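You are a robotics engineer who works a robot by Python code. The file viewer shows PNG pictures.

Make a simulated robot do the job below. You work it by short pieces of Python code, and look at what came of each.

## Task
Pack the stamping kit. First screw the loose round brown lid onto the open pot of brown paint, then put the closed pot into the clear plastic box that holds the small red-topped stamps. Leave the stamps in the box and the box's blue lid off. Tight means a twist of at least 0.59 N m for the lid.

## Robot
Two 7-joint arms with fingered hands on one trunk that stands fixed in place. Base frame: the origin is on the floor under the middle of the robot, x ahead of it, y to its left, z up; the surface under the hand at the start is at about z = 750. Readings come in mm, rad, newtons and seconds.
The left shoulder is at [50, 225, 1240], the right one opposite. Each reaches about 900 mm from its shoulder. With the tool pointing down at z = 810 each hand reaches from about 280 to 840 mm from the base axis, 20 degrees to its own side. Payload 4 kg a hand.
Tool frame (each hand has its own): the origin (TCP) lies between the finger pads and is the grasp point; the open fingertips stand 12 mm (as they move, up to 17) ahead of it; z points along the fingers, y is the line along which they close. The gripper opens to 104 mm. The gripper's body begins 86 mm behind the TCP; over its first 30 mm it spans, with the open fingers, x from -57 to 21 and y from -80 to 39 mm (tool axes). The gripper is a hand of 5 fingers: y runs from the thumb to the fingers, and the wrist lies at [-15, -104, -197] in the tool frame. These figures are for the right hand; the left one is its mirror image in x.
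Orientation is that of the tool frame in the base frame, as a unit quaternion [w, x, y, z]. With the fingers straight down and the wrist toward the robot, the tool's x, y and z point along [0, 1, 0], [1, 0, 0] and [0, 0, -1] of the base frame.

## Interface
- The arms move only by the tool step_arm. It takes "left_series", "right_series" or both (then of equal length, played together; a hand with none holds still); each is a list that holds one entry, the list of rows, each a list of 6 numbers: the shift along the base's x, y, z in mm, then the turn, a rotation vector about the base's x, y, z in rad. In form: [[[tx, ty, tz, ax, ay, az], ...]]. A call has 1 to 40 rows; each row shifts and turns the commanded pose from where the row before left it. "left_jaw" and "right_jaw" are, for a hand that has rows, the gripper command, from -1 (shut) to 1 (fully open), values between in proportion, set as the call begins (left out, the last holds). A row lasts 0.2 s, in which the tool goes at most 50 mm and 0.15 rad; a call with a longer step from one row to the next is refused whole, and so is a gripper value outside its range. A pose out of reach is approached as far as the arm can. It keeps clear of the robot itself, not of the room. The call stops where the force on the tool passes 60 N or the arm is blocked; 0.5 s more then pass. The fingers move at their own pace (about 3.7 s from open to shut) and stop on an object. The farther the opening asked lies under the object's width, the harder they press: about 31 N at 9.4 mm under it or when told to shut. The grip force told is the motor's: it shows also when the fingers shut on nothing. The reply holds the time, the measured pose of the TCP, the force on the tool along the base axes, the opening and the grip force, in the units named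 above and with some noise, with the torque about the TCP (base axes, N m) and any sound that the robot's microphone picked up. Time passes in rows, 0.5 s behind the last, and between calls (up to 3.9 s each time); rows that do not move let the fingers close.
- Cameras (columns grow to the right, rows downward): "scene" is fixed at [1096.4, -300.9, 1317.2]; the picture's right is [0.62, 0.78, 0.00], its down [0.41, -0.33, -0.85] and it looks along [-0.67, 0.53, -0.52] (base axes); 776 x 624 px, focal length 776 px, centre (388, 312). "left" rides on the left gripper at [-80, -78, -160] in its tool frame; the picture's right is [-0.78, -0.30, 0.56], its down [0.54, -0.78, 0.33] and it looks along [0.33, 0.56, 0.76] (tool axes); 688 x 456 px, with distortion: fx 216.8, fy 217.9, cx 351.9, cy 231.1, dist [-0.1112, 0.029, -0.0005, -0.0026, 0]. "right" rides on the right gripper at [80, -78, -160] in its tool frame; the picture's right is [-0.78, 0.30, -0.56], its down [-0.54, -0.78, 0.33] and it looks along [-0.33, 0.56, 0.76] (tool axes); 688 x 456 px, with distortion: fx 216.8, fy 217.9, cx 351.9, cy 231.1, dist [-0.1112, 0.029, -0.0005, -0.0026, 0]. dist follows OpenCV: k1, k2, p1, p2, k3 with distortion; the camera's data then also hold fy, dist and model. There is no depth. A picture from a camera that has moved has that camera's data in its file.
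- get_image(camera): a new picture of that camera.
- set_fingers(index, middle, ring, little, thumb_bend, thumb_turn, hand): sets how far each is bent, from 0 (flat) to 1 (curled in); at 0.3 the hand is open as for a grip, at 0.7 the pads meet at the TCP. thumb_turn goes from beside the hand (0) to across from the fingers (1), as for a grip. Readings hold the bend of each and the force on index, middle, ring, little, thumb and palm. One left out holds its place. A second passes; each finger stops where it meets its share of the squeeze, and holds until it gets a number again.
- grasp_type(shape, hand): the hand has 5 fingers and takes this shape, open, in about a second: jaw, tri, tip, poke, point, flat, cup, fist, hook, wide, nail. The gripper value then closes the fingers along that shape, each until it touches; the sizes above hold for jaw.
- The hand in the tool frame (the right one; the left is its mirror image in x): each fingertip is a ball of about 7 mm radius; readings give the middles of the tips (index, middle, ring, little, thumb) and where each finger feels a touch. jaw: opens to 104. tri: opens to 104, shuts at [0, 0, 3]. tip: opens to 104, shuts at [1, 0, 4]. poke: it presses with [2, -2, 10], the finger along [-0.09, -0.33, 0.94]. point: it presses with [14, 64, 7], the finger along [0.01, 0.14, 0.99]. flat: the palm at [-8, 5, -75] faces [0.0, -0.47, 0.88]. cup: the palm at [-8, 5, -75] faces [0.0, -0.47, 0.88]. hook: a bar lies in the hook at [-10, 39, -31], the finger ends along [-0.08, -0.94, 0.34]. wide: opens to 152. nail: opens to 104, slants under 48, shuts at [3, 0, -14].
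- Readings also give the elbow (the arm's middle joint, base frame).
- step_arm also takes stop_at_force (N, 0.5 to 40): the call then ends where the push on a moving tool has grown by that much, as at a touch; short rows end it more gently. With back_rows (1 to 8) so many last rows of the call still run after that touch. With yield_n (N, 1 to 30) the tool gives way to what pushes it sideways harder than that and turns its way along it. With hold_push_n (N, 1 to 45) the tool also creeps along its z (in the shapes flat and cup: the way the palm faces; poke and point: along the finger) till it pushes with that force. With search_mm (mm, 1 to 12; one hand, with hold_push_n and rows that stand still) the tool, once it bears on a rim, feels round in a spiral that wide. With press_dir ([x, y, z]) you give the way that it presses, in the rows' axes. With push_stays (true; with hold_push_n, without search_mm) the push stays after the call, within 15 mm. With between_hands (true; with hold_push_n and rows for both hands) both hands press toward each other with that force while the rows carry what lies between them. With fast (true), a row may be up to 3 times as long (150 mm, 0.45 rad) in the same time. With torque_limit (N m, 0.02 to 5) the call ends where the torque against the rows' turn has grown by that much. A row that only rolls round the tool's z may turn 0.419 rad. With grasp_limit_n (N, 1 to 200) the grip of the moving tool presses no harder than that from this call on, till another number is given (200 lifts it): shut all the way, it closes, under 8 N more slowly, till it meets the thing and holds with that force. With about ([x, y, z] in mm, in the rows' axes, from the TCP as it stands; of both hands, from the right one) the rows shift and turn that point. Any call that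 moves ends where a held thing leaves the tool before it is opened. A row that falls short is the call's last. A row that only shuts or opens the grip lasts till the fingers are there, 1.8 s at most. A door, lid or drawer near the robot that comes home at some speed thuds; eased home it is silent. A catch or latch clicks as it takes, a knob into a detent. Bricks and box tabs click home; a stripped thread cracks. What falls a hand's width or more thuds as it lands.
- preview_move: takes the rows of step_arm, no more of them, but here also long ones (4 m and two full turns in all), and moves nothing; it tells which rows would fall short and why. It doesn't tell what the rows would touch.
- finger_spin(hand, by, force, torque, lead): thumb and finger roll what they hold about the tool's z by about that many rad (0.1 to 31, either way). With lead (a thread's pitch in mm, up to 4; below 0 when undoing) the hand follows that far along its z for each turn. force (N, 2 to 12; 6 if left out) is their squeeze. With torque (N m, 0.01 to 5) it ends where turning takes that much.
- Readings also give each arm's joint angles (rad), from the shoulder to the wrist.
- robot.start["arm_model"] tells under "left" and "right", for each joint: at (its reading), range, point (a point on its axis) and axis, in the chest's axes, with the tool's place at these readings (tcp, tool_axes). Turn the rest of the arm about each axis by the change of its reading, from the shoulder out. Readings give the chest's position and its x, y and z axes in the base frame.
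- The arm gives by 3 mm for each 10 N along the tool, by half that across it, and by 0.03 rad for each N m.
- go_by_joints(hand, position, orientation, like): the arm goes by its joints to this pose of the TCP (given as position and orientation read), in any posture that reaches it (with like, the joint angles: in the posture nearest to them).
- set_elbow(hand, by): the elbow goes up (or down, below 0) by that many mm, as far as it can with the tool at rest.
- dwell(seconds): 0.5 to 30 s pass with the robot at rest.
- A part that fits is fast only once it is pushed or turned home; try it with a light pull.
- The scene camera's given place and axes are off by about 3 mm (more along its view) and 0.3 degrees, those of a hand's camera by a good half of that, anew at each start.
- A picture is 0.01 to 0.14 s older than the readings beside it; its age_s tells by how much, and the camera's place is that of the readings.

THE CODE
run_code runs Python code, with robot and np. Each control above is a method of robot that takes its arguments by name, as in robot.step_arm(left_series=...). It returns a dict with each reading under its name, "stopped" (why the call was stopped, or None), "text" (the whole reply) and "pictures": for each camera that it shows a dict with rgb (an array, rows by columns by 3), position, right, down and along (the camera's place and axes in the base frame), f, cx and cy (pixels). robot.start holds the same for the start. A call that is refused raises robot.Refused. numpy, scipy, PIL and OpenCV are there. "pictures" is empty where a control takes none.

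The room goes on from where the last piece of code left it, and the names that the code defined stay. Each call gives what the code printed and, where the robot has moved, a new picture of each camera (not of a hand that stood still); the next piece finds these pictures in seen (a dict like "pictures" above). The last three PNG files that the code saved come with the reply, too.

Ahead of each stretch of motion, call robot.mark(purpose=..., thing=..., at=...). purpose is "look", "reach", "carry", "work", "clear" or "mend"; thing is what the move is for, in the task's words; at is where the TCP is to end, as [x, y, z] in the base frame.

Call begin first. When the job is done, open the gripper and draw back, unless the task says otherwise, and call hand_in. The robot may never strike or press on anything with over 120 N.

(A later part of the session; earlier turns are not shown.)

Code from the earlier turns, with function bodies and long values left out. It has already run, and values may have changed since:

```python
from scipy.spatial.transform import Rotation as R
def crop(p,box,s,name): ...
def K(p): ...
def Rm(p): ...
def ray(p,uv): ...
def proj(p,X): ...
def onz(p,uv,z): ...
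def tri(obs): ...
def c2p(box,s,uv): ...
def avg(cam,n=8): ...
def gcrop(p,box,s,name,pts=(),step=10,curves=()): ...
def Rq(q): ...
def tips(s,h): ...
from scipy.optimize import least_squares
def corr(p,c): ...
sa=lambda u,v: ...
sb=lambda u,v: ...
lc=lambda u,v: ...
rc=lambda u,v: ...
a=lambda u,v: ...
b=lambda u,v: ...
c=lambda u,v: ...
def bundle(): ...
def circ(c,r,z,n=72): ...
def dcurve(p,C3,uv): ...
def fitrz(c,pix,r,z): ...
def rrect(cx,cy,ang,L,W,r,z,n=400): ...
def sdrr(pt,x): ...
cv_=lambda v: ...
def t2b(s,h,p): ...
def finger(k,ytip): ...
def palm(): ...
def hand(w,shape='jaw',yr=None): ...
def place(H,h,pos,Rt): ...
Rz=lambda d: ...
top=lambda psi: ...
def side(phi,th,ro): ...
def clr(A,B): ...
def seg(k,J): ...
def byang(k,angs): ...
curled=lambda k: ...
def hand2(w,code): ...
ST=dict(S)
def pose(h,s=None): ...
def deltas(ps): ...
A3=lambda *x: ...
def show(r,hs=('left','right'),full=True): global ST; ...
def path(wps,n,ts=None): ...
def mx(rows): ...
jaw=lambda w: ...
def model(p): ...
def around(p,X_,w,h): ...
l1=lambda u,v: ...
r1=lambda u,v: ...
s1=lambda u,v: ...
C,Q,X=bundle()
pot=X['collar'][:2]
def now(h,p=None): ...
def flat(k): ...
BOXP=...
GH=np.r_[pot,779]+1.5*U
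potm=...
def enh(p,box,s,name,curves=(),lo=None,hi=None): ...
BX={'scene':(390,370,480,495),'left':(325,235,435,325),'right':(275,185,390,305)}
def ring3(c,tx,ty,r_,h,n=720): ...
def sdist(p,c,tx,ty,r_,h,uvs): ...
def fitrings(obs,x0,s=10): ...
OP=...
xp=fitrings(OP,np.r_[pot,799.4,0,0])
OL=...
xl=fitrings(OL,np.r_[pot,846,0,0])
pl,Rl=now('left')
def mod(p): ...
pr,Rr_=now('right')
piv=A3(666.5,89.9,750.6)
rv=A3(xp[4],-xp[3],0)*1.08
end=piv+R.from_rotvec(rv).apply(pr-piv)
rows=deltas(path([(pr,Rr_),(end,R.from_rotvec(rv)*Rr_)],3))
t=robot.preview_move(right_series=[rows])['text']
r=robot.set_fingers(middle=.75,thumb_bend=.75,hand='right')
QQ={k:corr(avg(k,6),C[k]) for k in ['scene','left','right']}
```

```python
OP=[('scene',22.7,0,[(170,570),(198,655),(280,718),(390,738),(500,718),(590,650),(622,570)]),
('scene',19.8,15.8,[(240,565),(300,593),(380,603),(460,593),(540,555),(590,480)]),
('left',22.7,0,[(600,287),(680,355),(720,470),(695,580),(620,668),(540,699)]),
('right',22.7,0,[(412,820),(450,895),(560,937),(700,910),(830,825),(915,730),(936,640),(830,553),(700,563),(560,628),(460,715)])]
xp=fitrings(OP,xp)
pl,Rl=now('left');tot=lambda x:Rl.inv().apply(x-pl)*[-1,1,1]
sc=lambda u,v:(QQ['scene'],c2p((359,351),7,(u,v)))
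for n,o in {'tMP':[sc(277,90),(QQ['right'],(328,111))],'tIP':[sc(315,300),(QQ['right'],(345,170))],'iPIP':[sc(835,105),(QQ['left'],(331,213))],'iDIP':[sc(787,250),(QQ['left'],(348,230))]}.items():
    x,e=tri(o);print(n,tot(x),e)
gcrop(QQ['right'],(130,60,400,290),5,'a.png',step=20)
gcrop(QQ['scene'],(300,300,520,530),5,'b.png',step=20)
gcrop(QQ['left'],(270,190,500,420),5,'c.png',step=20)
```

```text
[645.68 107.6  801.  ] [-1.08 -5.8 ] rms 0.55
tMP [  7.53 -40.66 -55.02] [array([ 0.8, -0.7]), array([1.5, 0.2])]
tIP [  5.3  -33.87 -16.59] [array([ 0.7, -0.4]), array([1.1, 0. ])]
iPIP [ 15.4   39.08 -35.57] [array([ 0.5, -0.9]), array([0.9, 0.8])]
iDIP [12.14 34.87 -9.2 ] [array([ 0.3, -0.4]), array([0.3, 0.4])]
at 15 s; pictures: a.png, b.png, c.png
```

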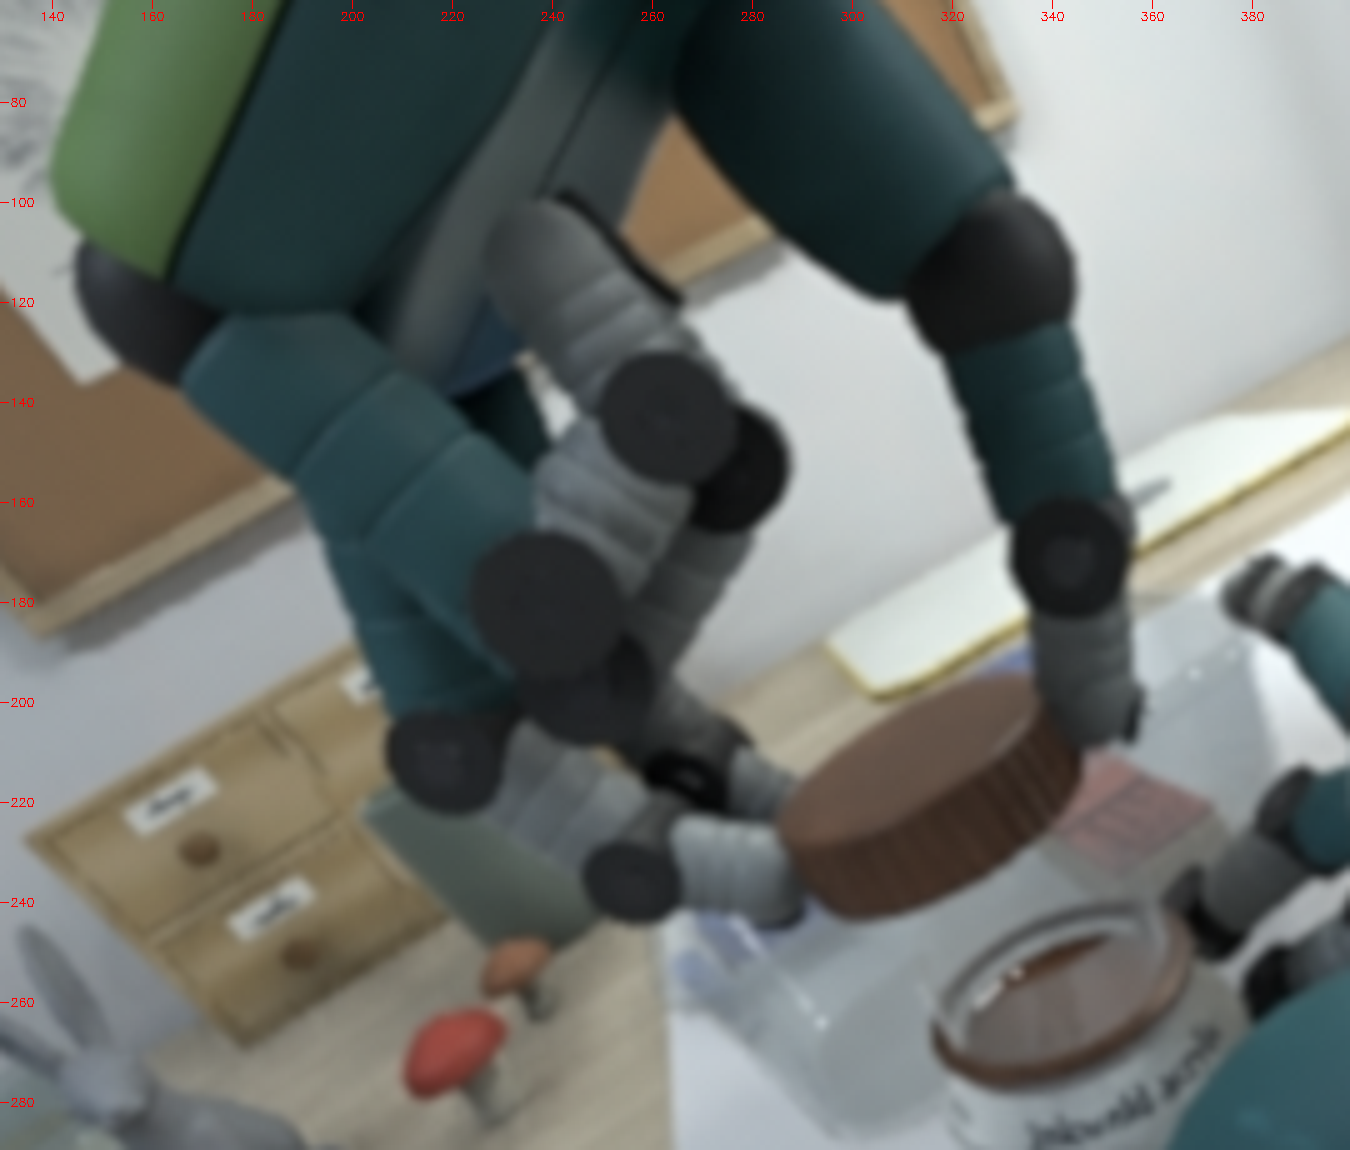

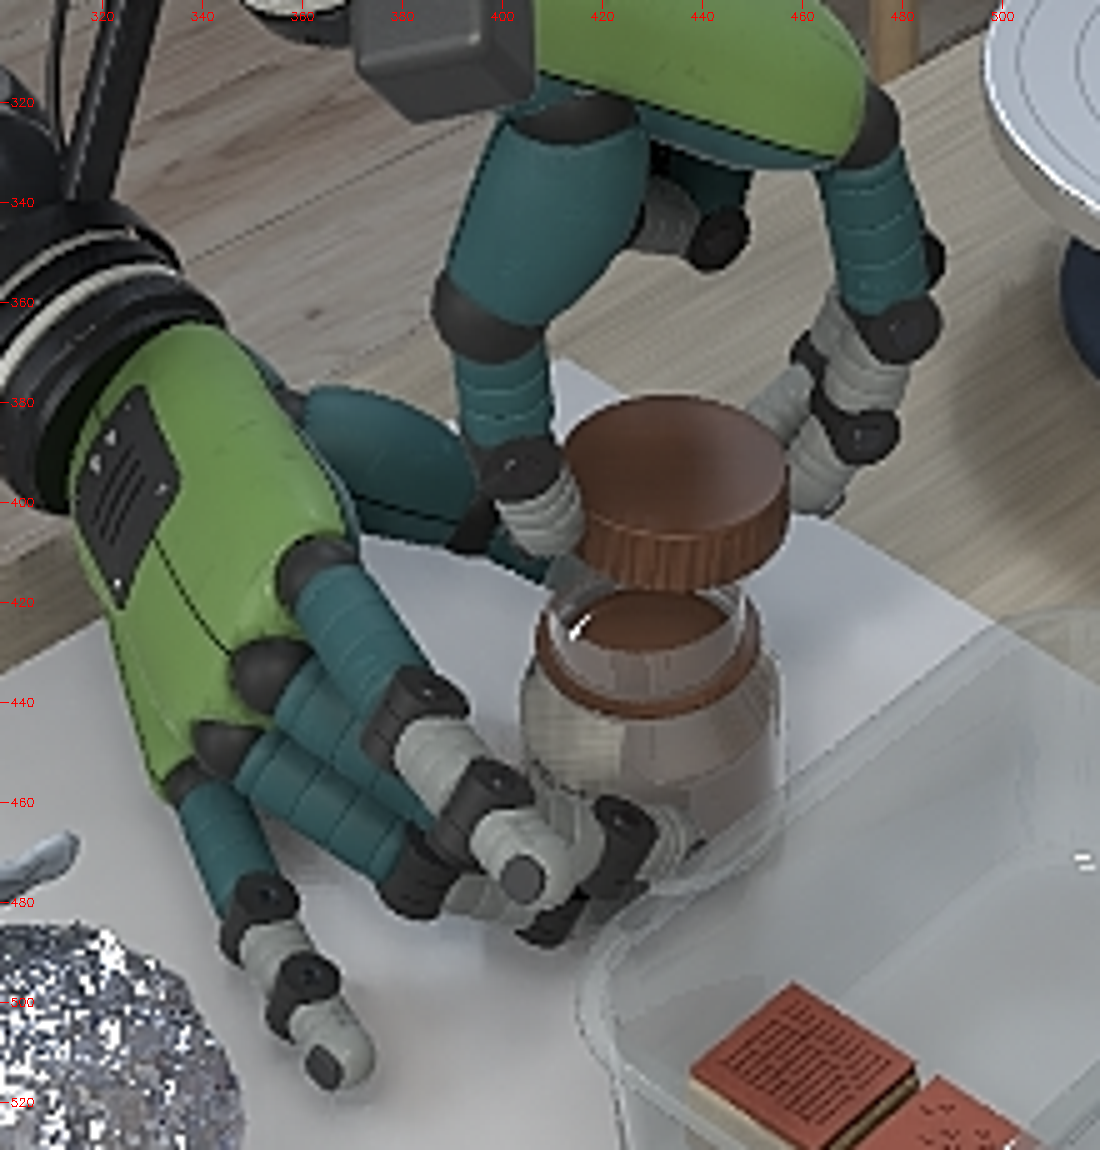

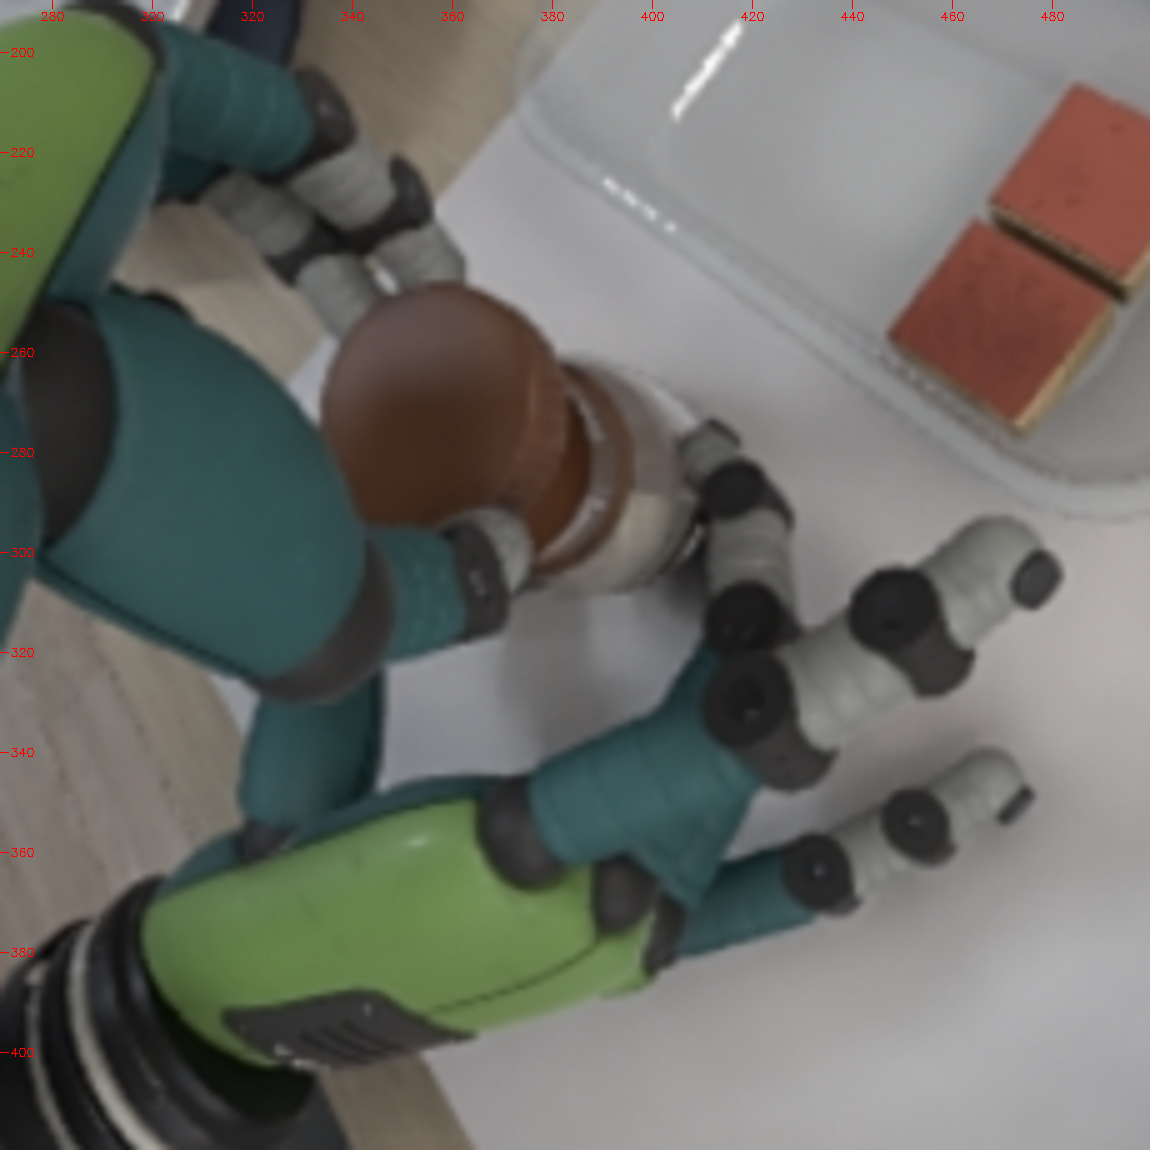

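```python
robot.mark(purpose='mend',thing='pot of brown paint: let it stand flat',at=[float(x) for x in GH])
r=robot.set_fingers(middle=.45,ring=.45,thumb_bend=.41,hand='right');show(r)
QQ={k:corr(avg(k,6),C[k]) for k in ['scene','left','right']}
for k,f in zip(QQ,'abc'): enh(QQ[k],BX[k],10,f+'.png')
```

```text
t 15.7 stopped None
left [649.5 109.1 844.7] yaw 74.7 zax [   -1.    -4. -1000.] F [0.3, -0.9, -1.0] T [-0.02, -0.02, -0.02] w 37.1 gf 15.0
   bend [0.56, 0.56, 1.0, 1.0, 0.55, 1.0] ff [8.7, 7.3, 0.0, 0.1, 15.4, 0.1] tips [[-7.7, 25.3, 4.3], [8.8, 24.7, 4.4], [25.1, -4.0, -65.3], [36.6, -6.1, -69.4], [0.0, -28.3, 3.0]]
right [651.4 110.8 779.8] yaw -46.1 zax [ 724.  575. -381.] F [-0.9, 0.2, -0.5] T [-0.01, -0.01, 0.0] w 131.4 gf 0.1
   bend [0.0, 0.45, 0.45, 0.0, 0.36, 0.97] ff [0.1, 0.0, 0.0, 0.0, 0.0, 0.1] tips [[12.1, 97.1, -23.5], [-11.2, 39.0, 3.8], [-28.0, 39.6, -0.2], [-54.7, 76.5, -37.8], [2.4, -46.9, 2.8]]
   left_mean force : [-0.1, -0.05, 0.05]
   left_touch : [[-6.7, 19.8, 4.4], [7.8, 20.7, 1.8], None, None, [0.4, -23.1, 3.1]]
   right_mean force : [-0.3, -0.43, 1.32]
scene [0. 0. 0.] [0. 0. 0.]
left [0. 0. 0.] [0.   0.04 0.  ]
right [0.   0.05 0.  ] [0. 0. 0.]
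at 17 s; pictures: scene, right, a.png, b.png, c.png
```

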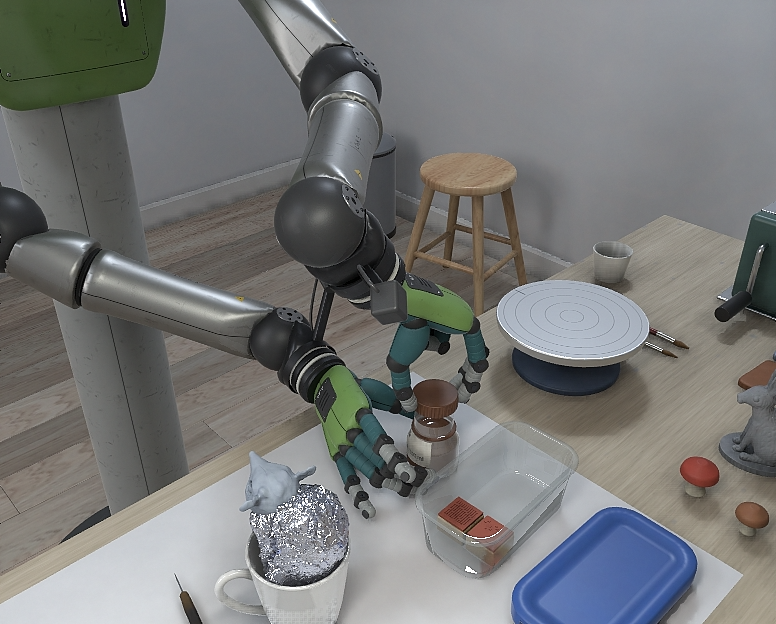

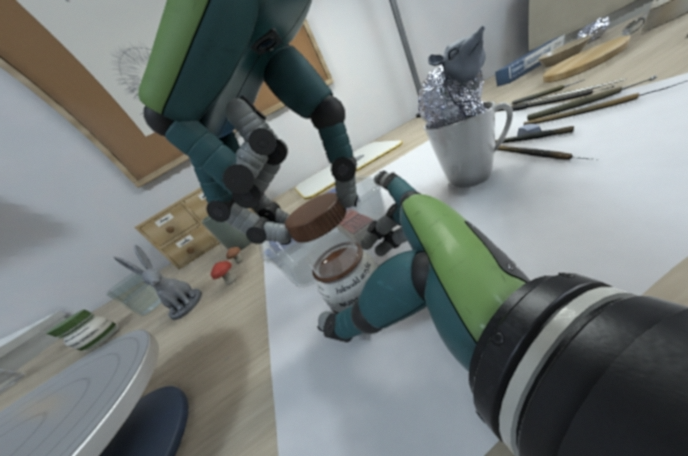

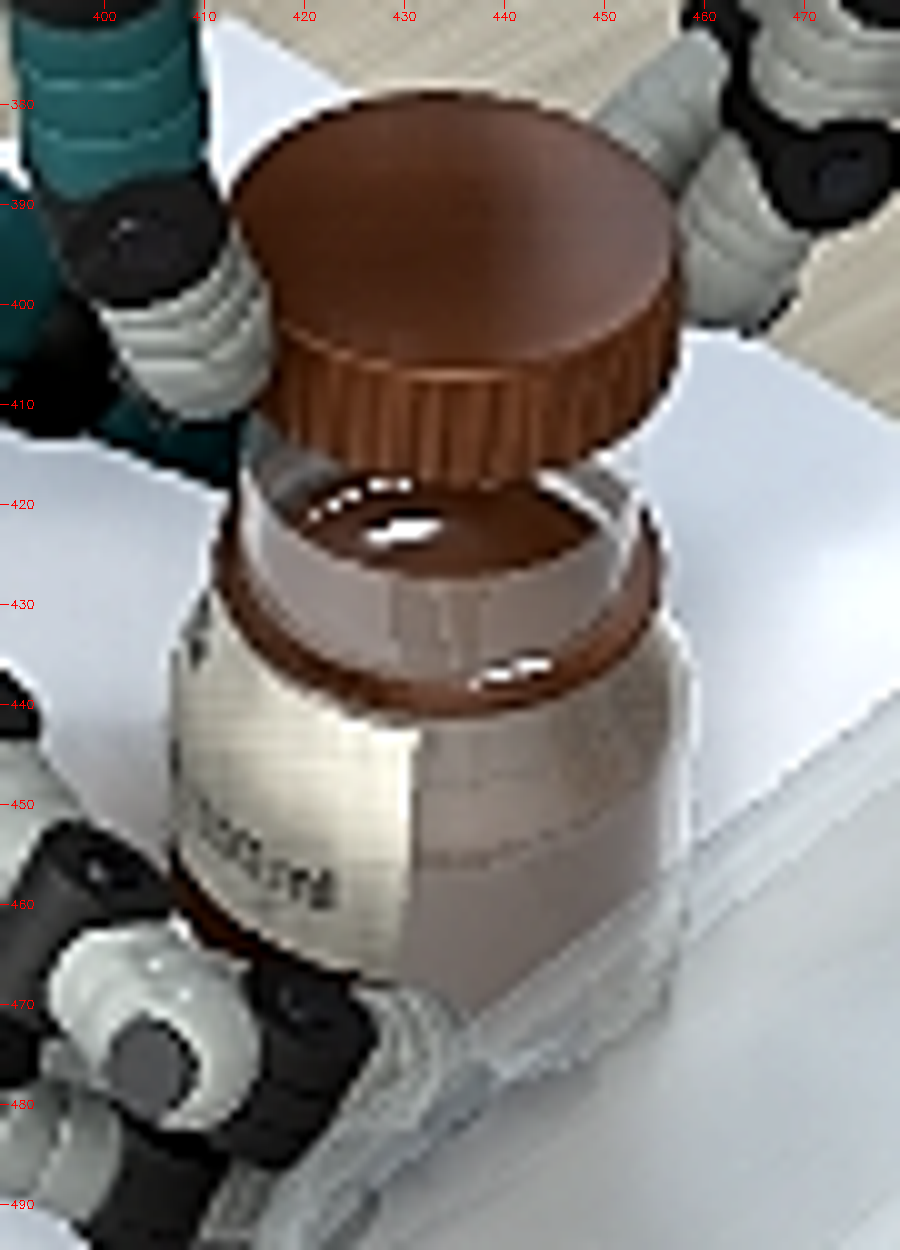

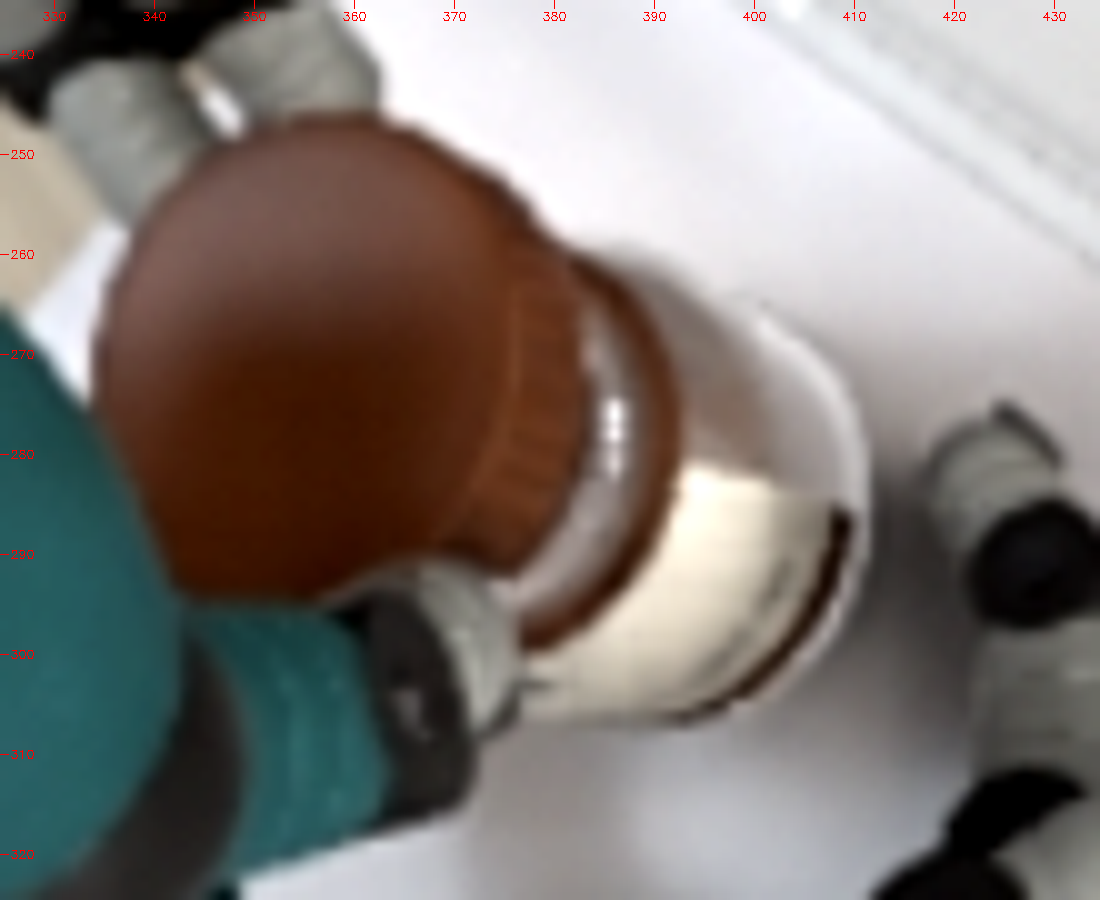

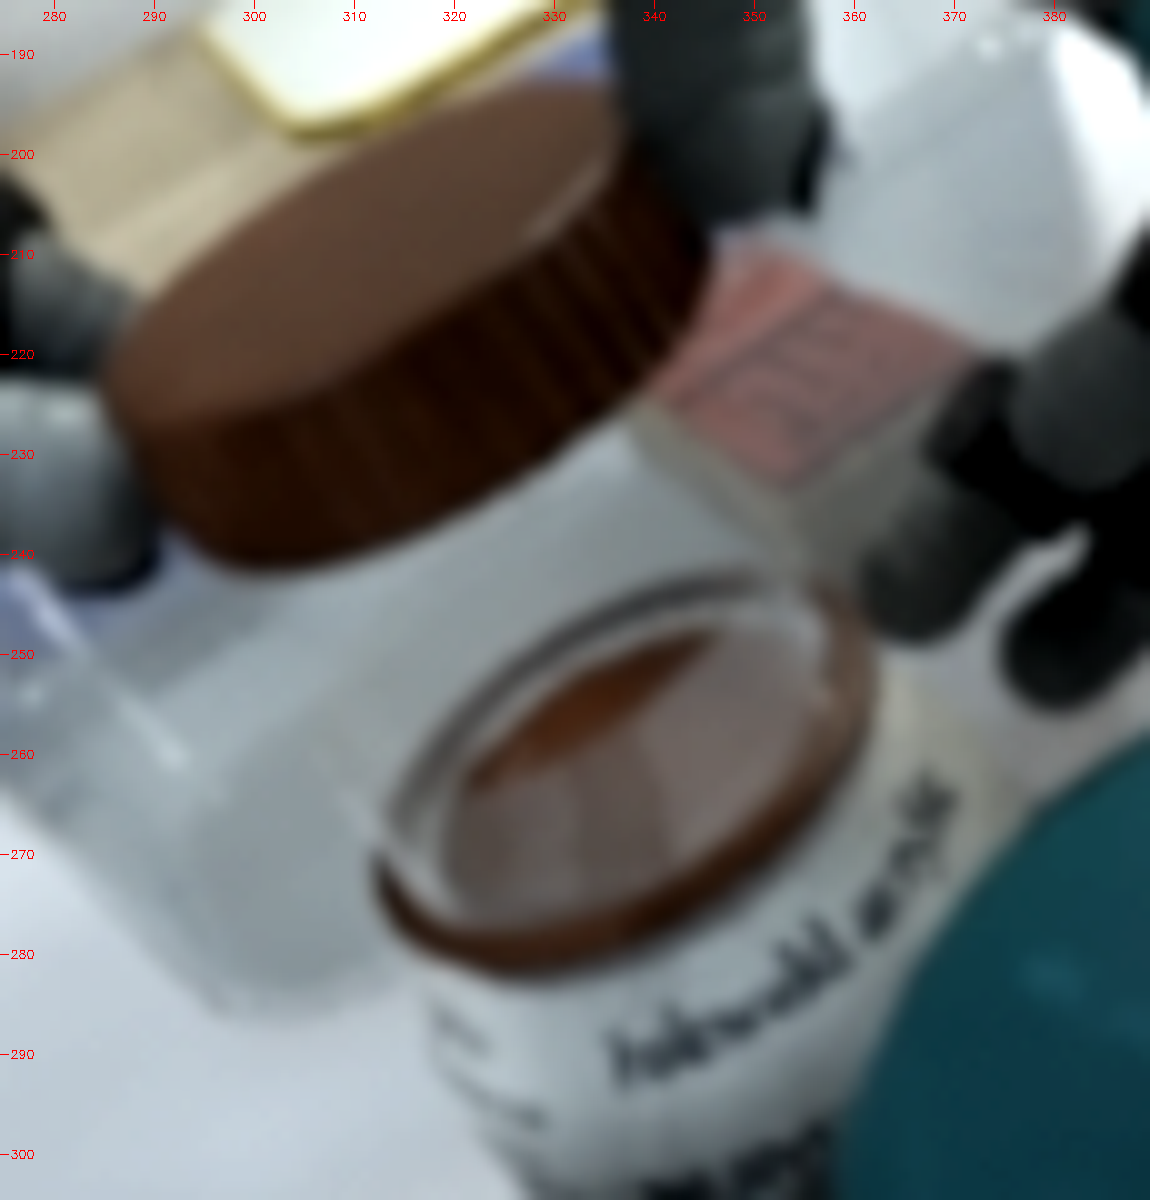

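```python
OP=[('scene',22.7,0,[(212,560),(240,640),(320,698),(440,719),(555,697),(635,637),(663,560)]),
('scene',19.8,15.8,[(290,535),(360,568),(440,578),(520,567),(590,535),(240,450)]),
('left',22.7,0,[(600,265),(655,325),(683,430),(660,530),(600,612),(540,652)]),
('left',27,-47.4,[(800,328),(855,400),(872,500),(835,630),(750,708),(660,730)]),
('right',22.7,0,[(371,885),(410,950),(520,985),(650,950),(780,860),(860,750),(878,660),(780,566),(660,585),(520,660),(420,765)])]
xp=fitrings(OP,xp)
OL2=OL[:4]+[('right',22.6,0,[(102,378),(180,281),(320,168),(460,97),(560,82),(190,428),(340,376),(510,270),(600,180)]),('right',22.9,-13.3,[(270,577),(410,548),(550,467),(670,362),(712,268)])]
xl=fitrings(OL2,xl)
pl,Rl=now('left');print(pl,'lid in tool',Rl.inv().apply(xl[:3]-pl))
for k,f in zip(QQ,'abc'): enh(QQ[k],BX[k],7,f+'.png',curves=mod(QQ[k]))
```

```text
[645.27 112.58 799.65] [-0.32 -0.9 ] rms 0.47
[649.55 108.9  847.22] [-0.13  0.84] rms 0.45
[649.29 108.13 843.91] lid in tool [-0.05  0.8  -3.31]
at 21 s; pictures: a.png, b.png, c.png
```

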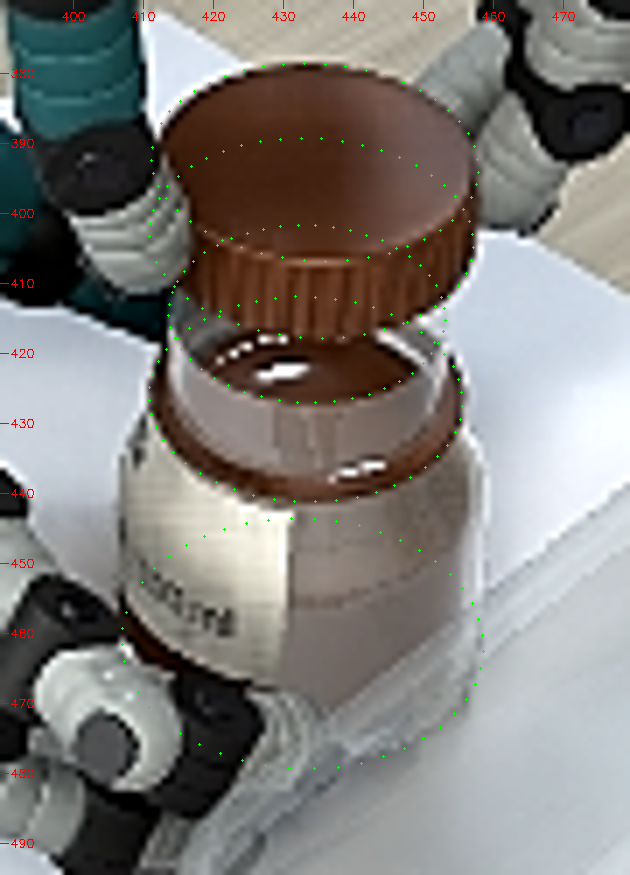

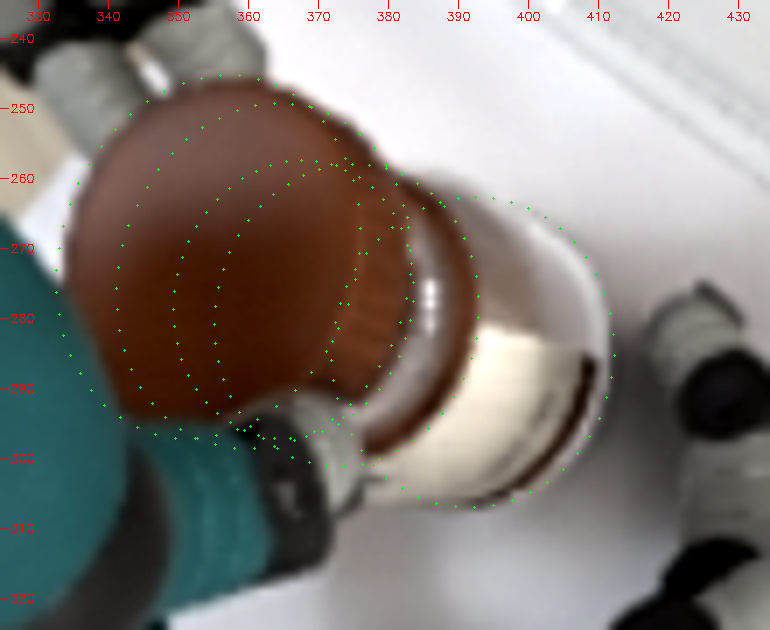

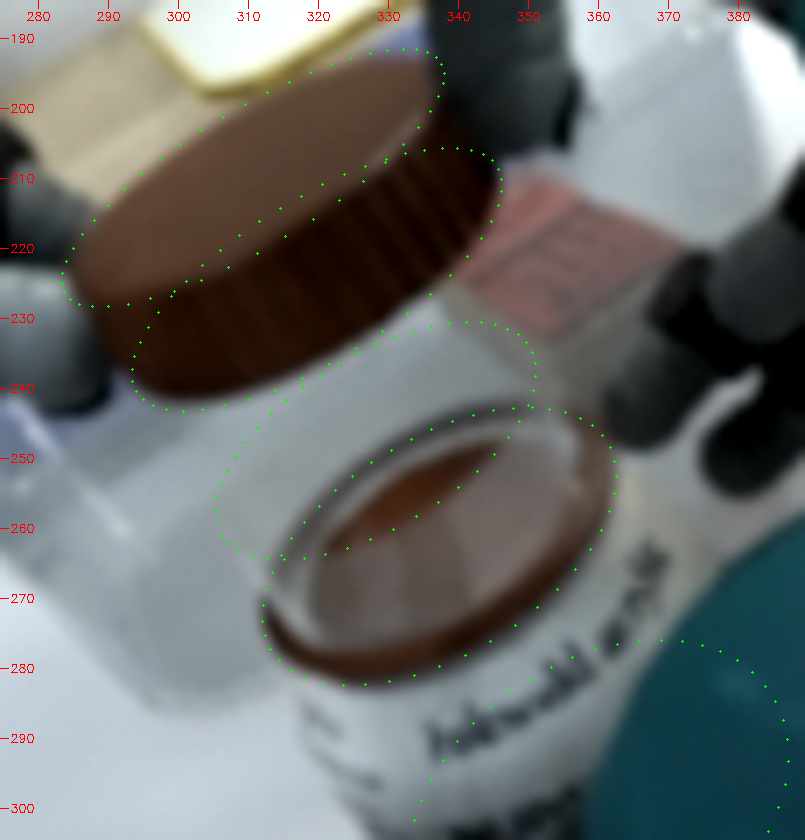

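```python
pot=A3(645.2,112.5)
def tophand(op=0):
    J={'t':[(4,-22,-97),(4,-38-op*.3,-53),(2,-34-op*.8,-17),(0,-27.5-op,2.6)],'i':[(13,29,-81),(12,39+op*.4,-36),(10,35+op*.8,-10),(8,25+op,4.3)],
       'm':[(-10,32,-81),(-10,54+op*.4,-36),(-9,41+op*.8,-7),(-8.8,24.7+op,4.4)],'r':[(-29,22,-80),(-29,18,-31),(-26,-11,-44),(-25,-5,-63)],'l':[(-46,12,-84),(-43,8,-41),(-39,-11,-50),(-36,-6,-68)]}
    return np.vstack([palm()]+[seg(k,np.array(J[k],float)) for k in 'timrl'])
HR=np.vstack([palm(),finger('t',-46),flat('i'),finger('m',39),finger('r',39),flat('l')])
pr,Rr_=now('right');A=place(HR,'right',pr,Rr_)
for op in (0,10): print([(ps,round(clr(A,place(tophand(op),'left',np.r_[pot,813],top(ps)))[0]),round(clr(BOXP,place(tophand(op),'left',np.r_[pot,813],top(ps)))[0])) for ps in range(-105,91,15)])
robot.mark(purpose='carry',thing='round brown lid onto the pot',at=[float(pot[0]),float(pot[1]),817.])
pl,Rl=now('left')
rows=deltas(path([(pl,Rl),(pl+[-4.4,3.7,-15],R.from_rotvec([.008,0,0])*Rl)],3))
r=robot.step_arm(left_series=[rows]);show(r,['left'])
QQ={k:corr(avg(k,4),C[k]) for k in ['scene','left','right']}
pl2,Rl2=now('left');print(pl2,pl2-pl)
xl=np.r_[pot,832.2,0,0];xp=np.r_[pot,799.6,0,0]
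for k,f in zip(QQ,'abc'): enh(QQ[k],BX[k],10,f+'.png',curves=mod(QQ[k]))
```

```text
[(-105, 3, 34), (-90, 6, 34), (-75, 13, 31), (-60, 17, 22), (-45, 17, 14), (-30, 13, 9), (-15, 11, 7), (0, 10, 6), (15, 11, 8), (30, 14, 12), (45, 19, 15), (60, 17, 18), (75, 16, 24), (90, 17, 32)]
[(-105, -3, 30), (-90, 1, 34), (-75, 7, 30), (-60, 12, 19), (-45, 16, 10), (-30, 11, 5), (-15, 6, 2), (0, 3, 2), (15, 3, 3), (30, 7, 6), (45, 13, 9), (60, 9, 14), (75, 8, 21), (90, 9, 31)]
t 26.3 stopped None
left [645.6 113.1 830.5] yaw 74.6 zax [    4.     1. -1000.] F [0.0, -0.3, -0.5] T [0.05, -0.04, 0.01] w 36.6 gf 14.8
   bend [0.57, 0.56, 1.0, 1.0, 0.55, 1.0] ff [8.2, 6.8, 0.0, 0.0, 14.7, 0.0] tips [[-7.7, 25.3, 4.3], [8.8, 24.7, 4.4], [25.1, -4.0, -65.3], [36.6, -6.1, -69.4], [0.0, -28.3, 3.0]]
   left_touch : [[-6.9, 19.7, 3.3], [8.2, 21.4, 3.7], None, None, [1.5, -22.3, 2.9]]
   left joints allow a turn about the tool's z of : [3.142, -0.524]
scene [0. 0. 0.] [0. 0. 0.]
left [0.   0.   0.05] [0.04 0.   0.  ]
right [0. 0. 0.] [0. 0. 0.]
[645.57 111.56 828.87] [ -3.72   3.45 -15.03]
at 27 s; pictures: scene, left, a.png, b.png, c.png
```

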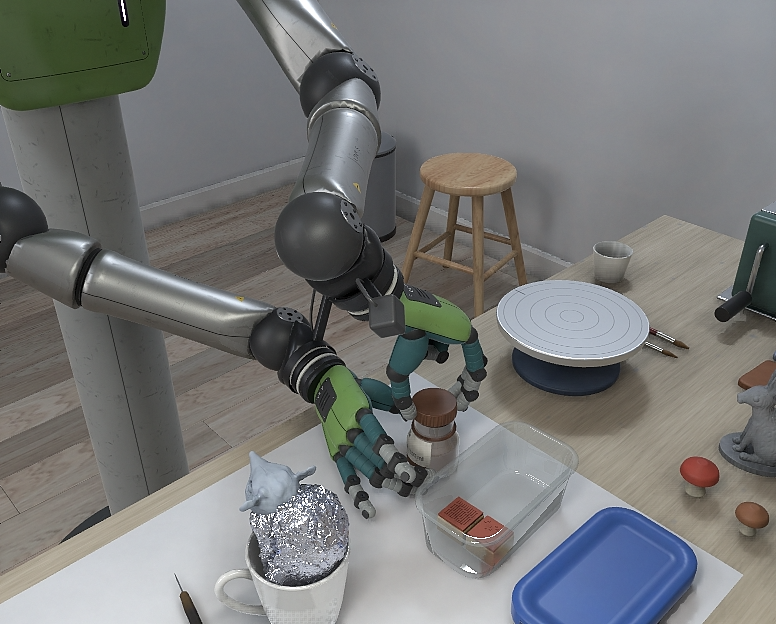

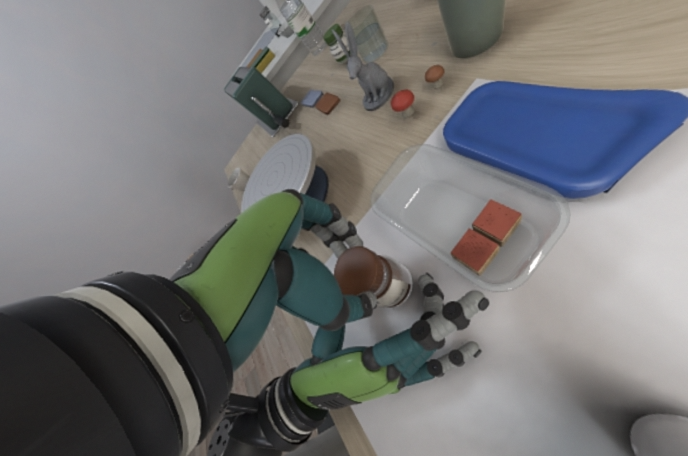

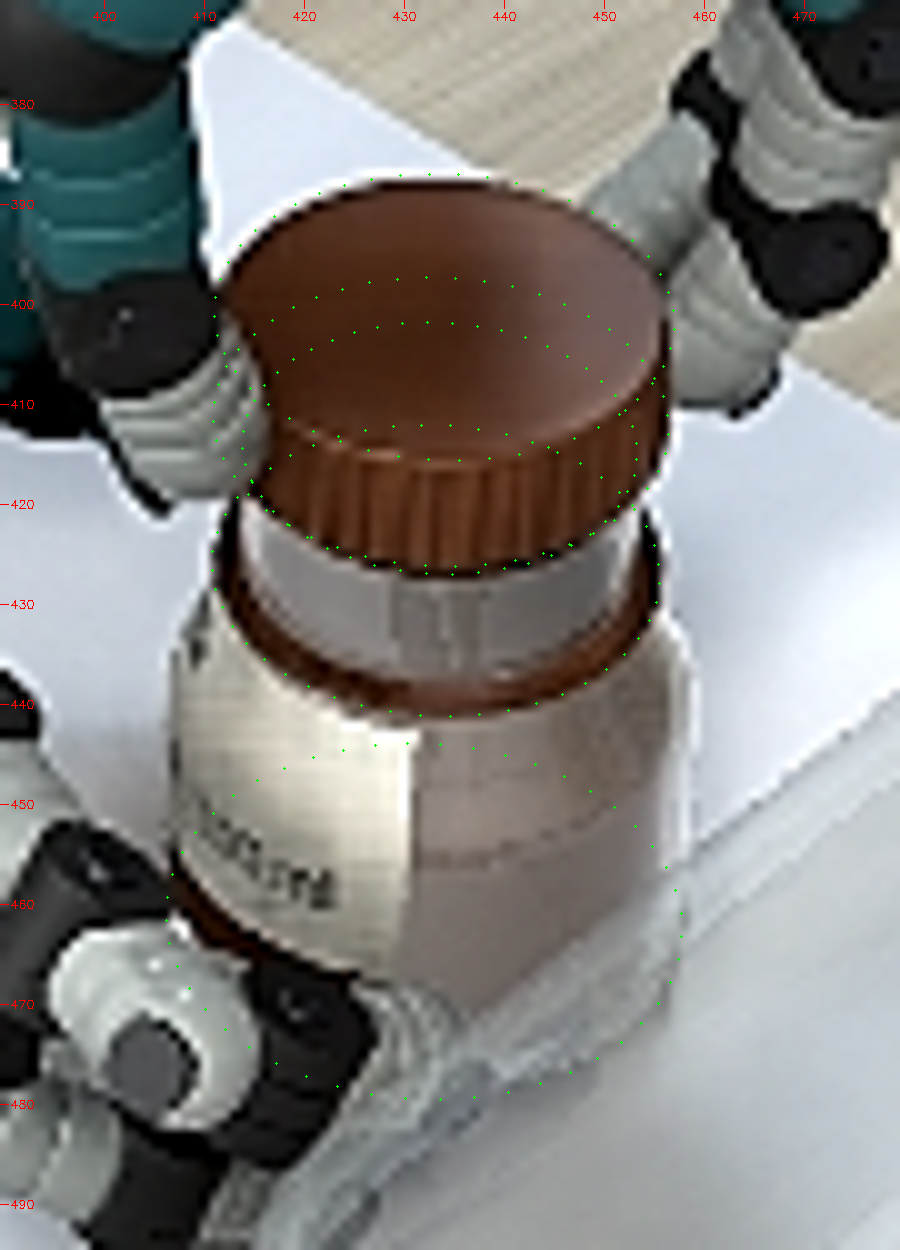

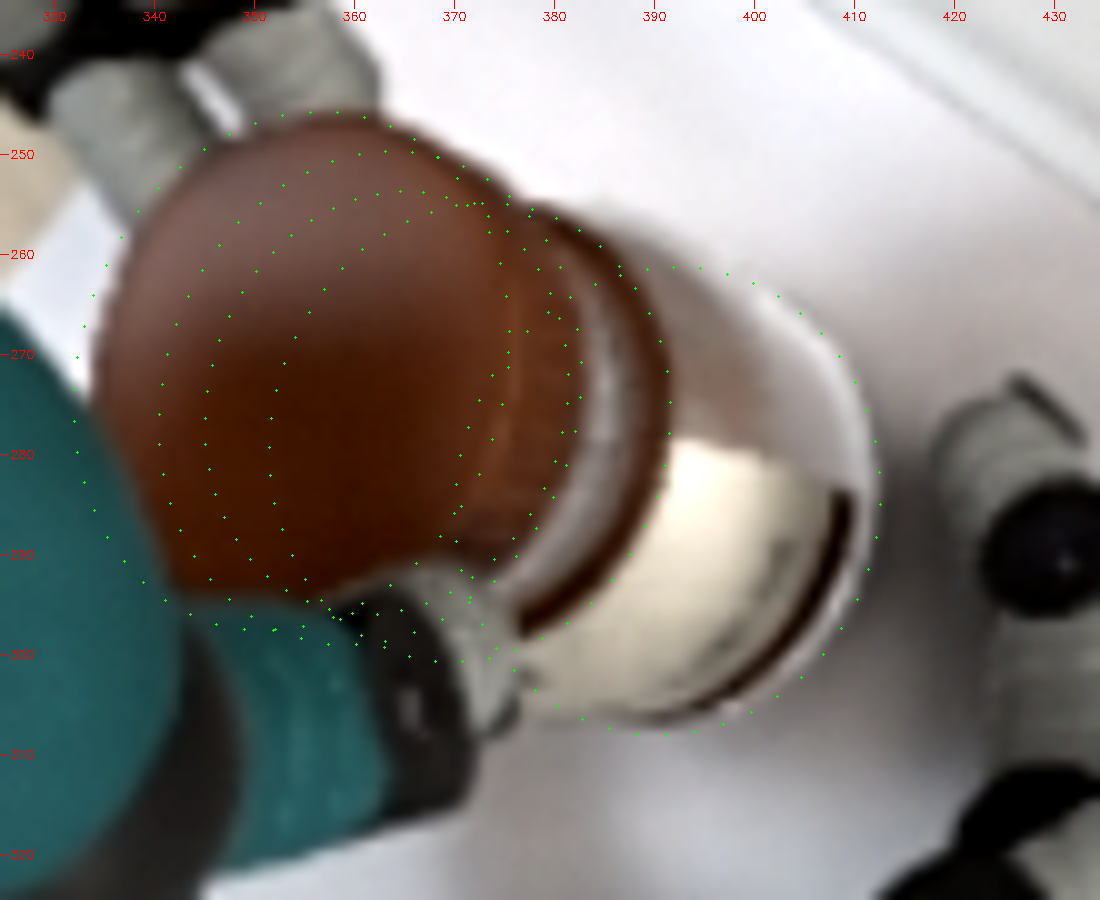

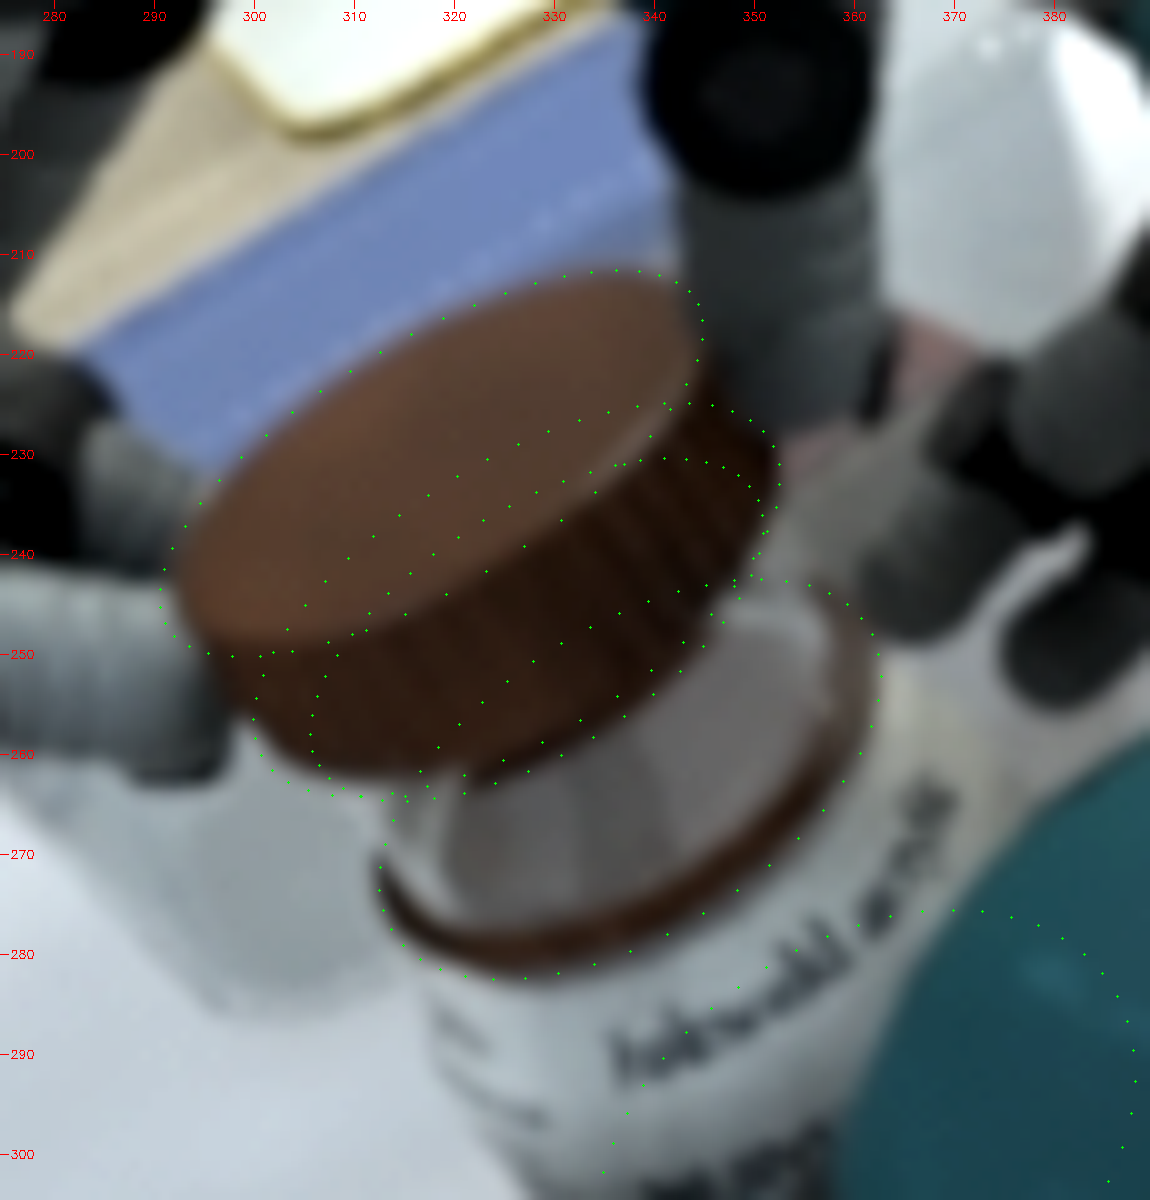

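```python
r=robot.step_arm(left_series=[[[-.6,.3,-2,0,0,0]]+[[0,0,-2,0,0,0]]*8],stop_at_force=4);show(r,['left']);print(now('left')[0])
def look2(n=3,s=9,curves=True):
    global QQ
    QQ={k:corr(avg(k,n),C[k]) for k in ['scene','left','right']}
    for k,f in zip(QQ,'abc'): enh(QQ[k],BX[k],s,f+'.png',curves=[proj(QQ[k],circ(pot,22.7,799.6,48))] if curves else ())
look2()
```

```text
t 33.1 stopped stopped in row 7 (left hand): the force on the tool changed by as much as was asked; the commanded pose now lies on the row's line, as far along as the tool got
left [645.8 113.3 822.7] yaw 74.6 zax [    3.     4. -1000.] F [0.2, 0.1, 3.5] T [0.03, 0.1, -0.01] w 35.0 gf 15.0
   bend [0.56, 0.56, 1.0, 1.0, 0.55, 1.0] ff [7.4, 8.7, 0.0, 0.0, 15.4, 0.0] tips [[-8.7, 25.4, 4.9], [7.8, 24.1, 3.5], [25.1, -4.0, -65.3], [36.6, -6.1, -69.4], [0.0, -28.3, 3.0]]
   left_touch : [[-8.1, 19.7, 3.9], [7.4, 21.1, 3.7], None, None, [0.1, -22.5, 3.5]]
   left joints allow a turn about the tool's z of : [3.142, -0.349]
   stopped in row 7 (left hand) : the force on the tool changed by as much as was asked; the commanded pose now lies on the row's line, as far along as the tool got
[646.16 111.76 822.31]
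scene [0. 0. 0.] [0. 0. 0.]
left [0. 0. 0.] [0. 0. 0.]
right [0. 0. 0.] [0.05 0.   0.  ]
at 34 s; pictures: scene, left, a.png, b.png, c.png
```

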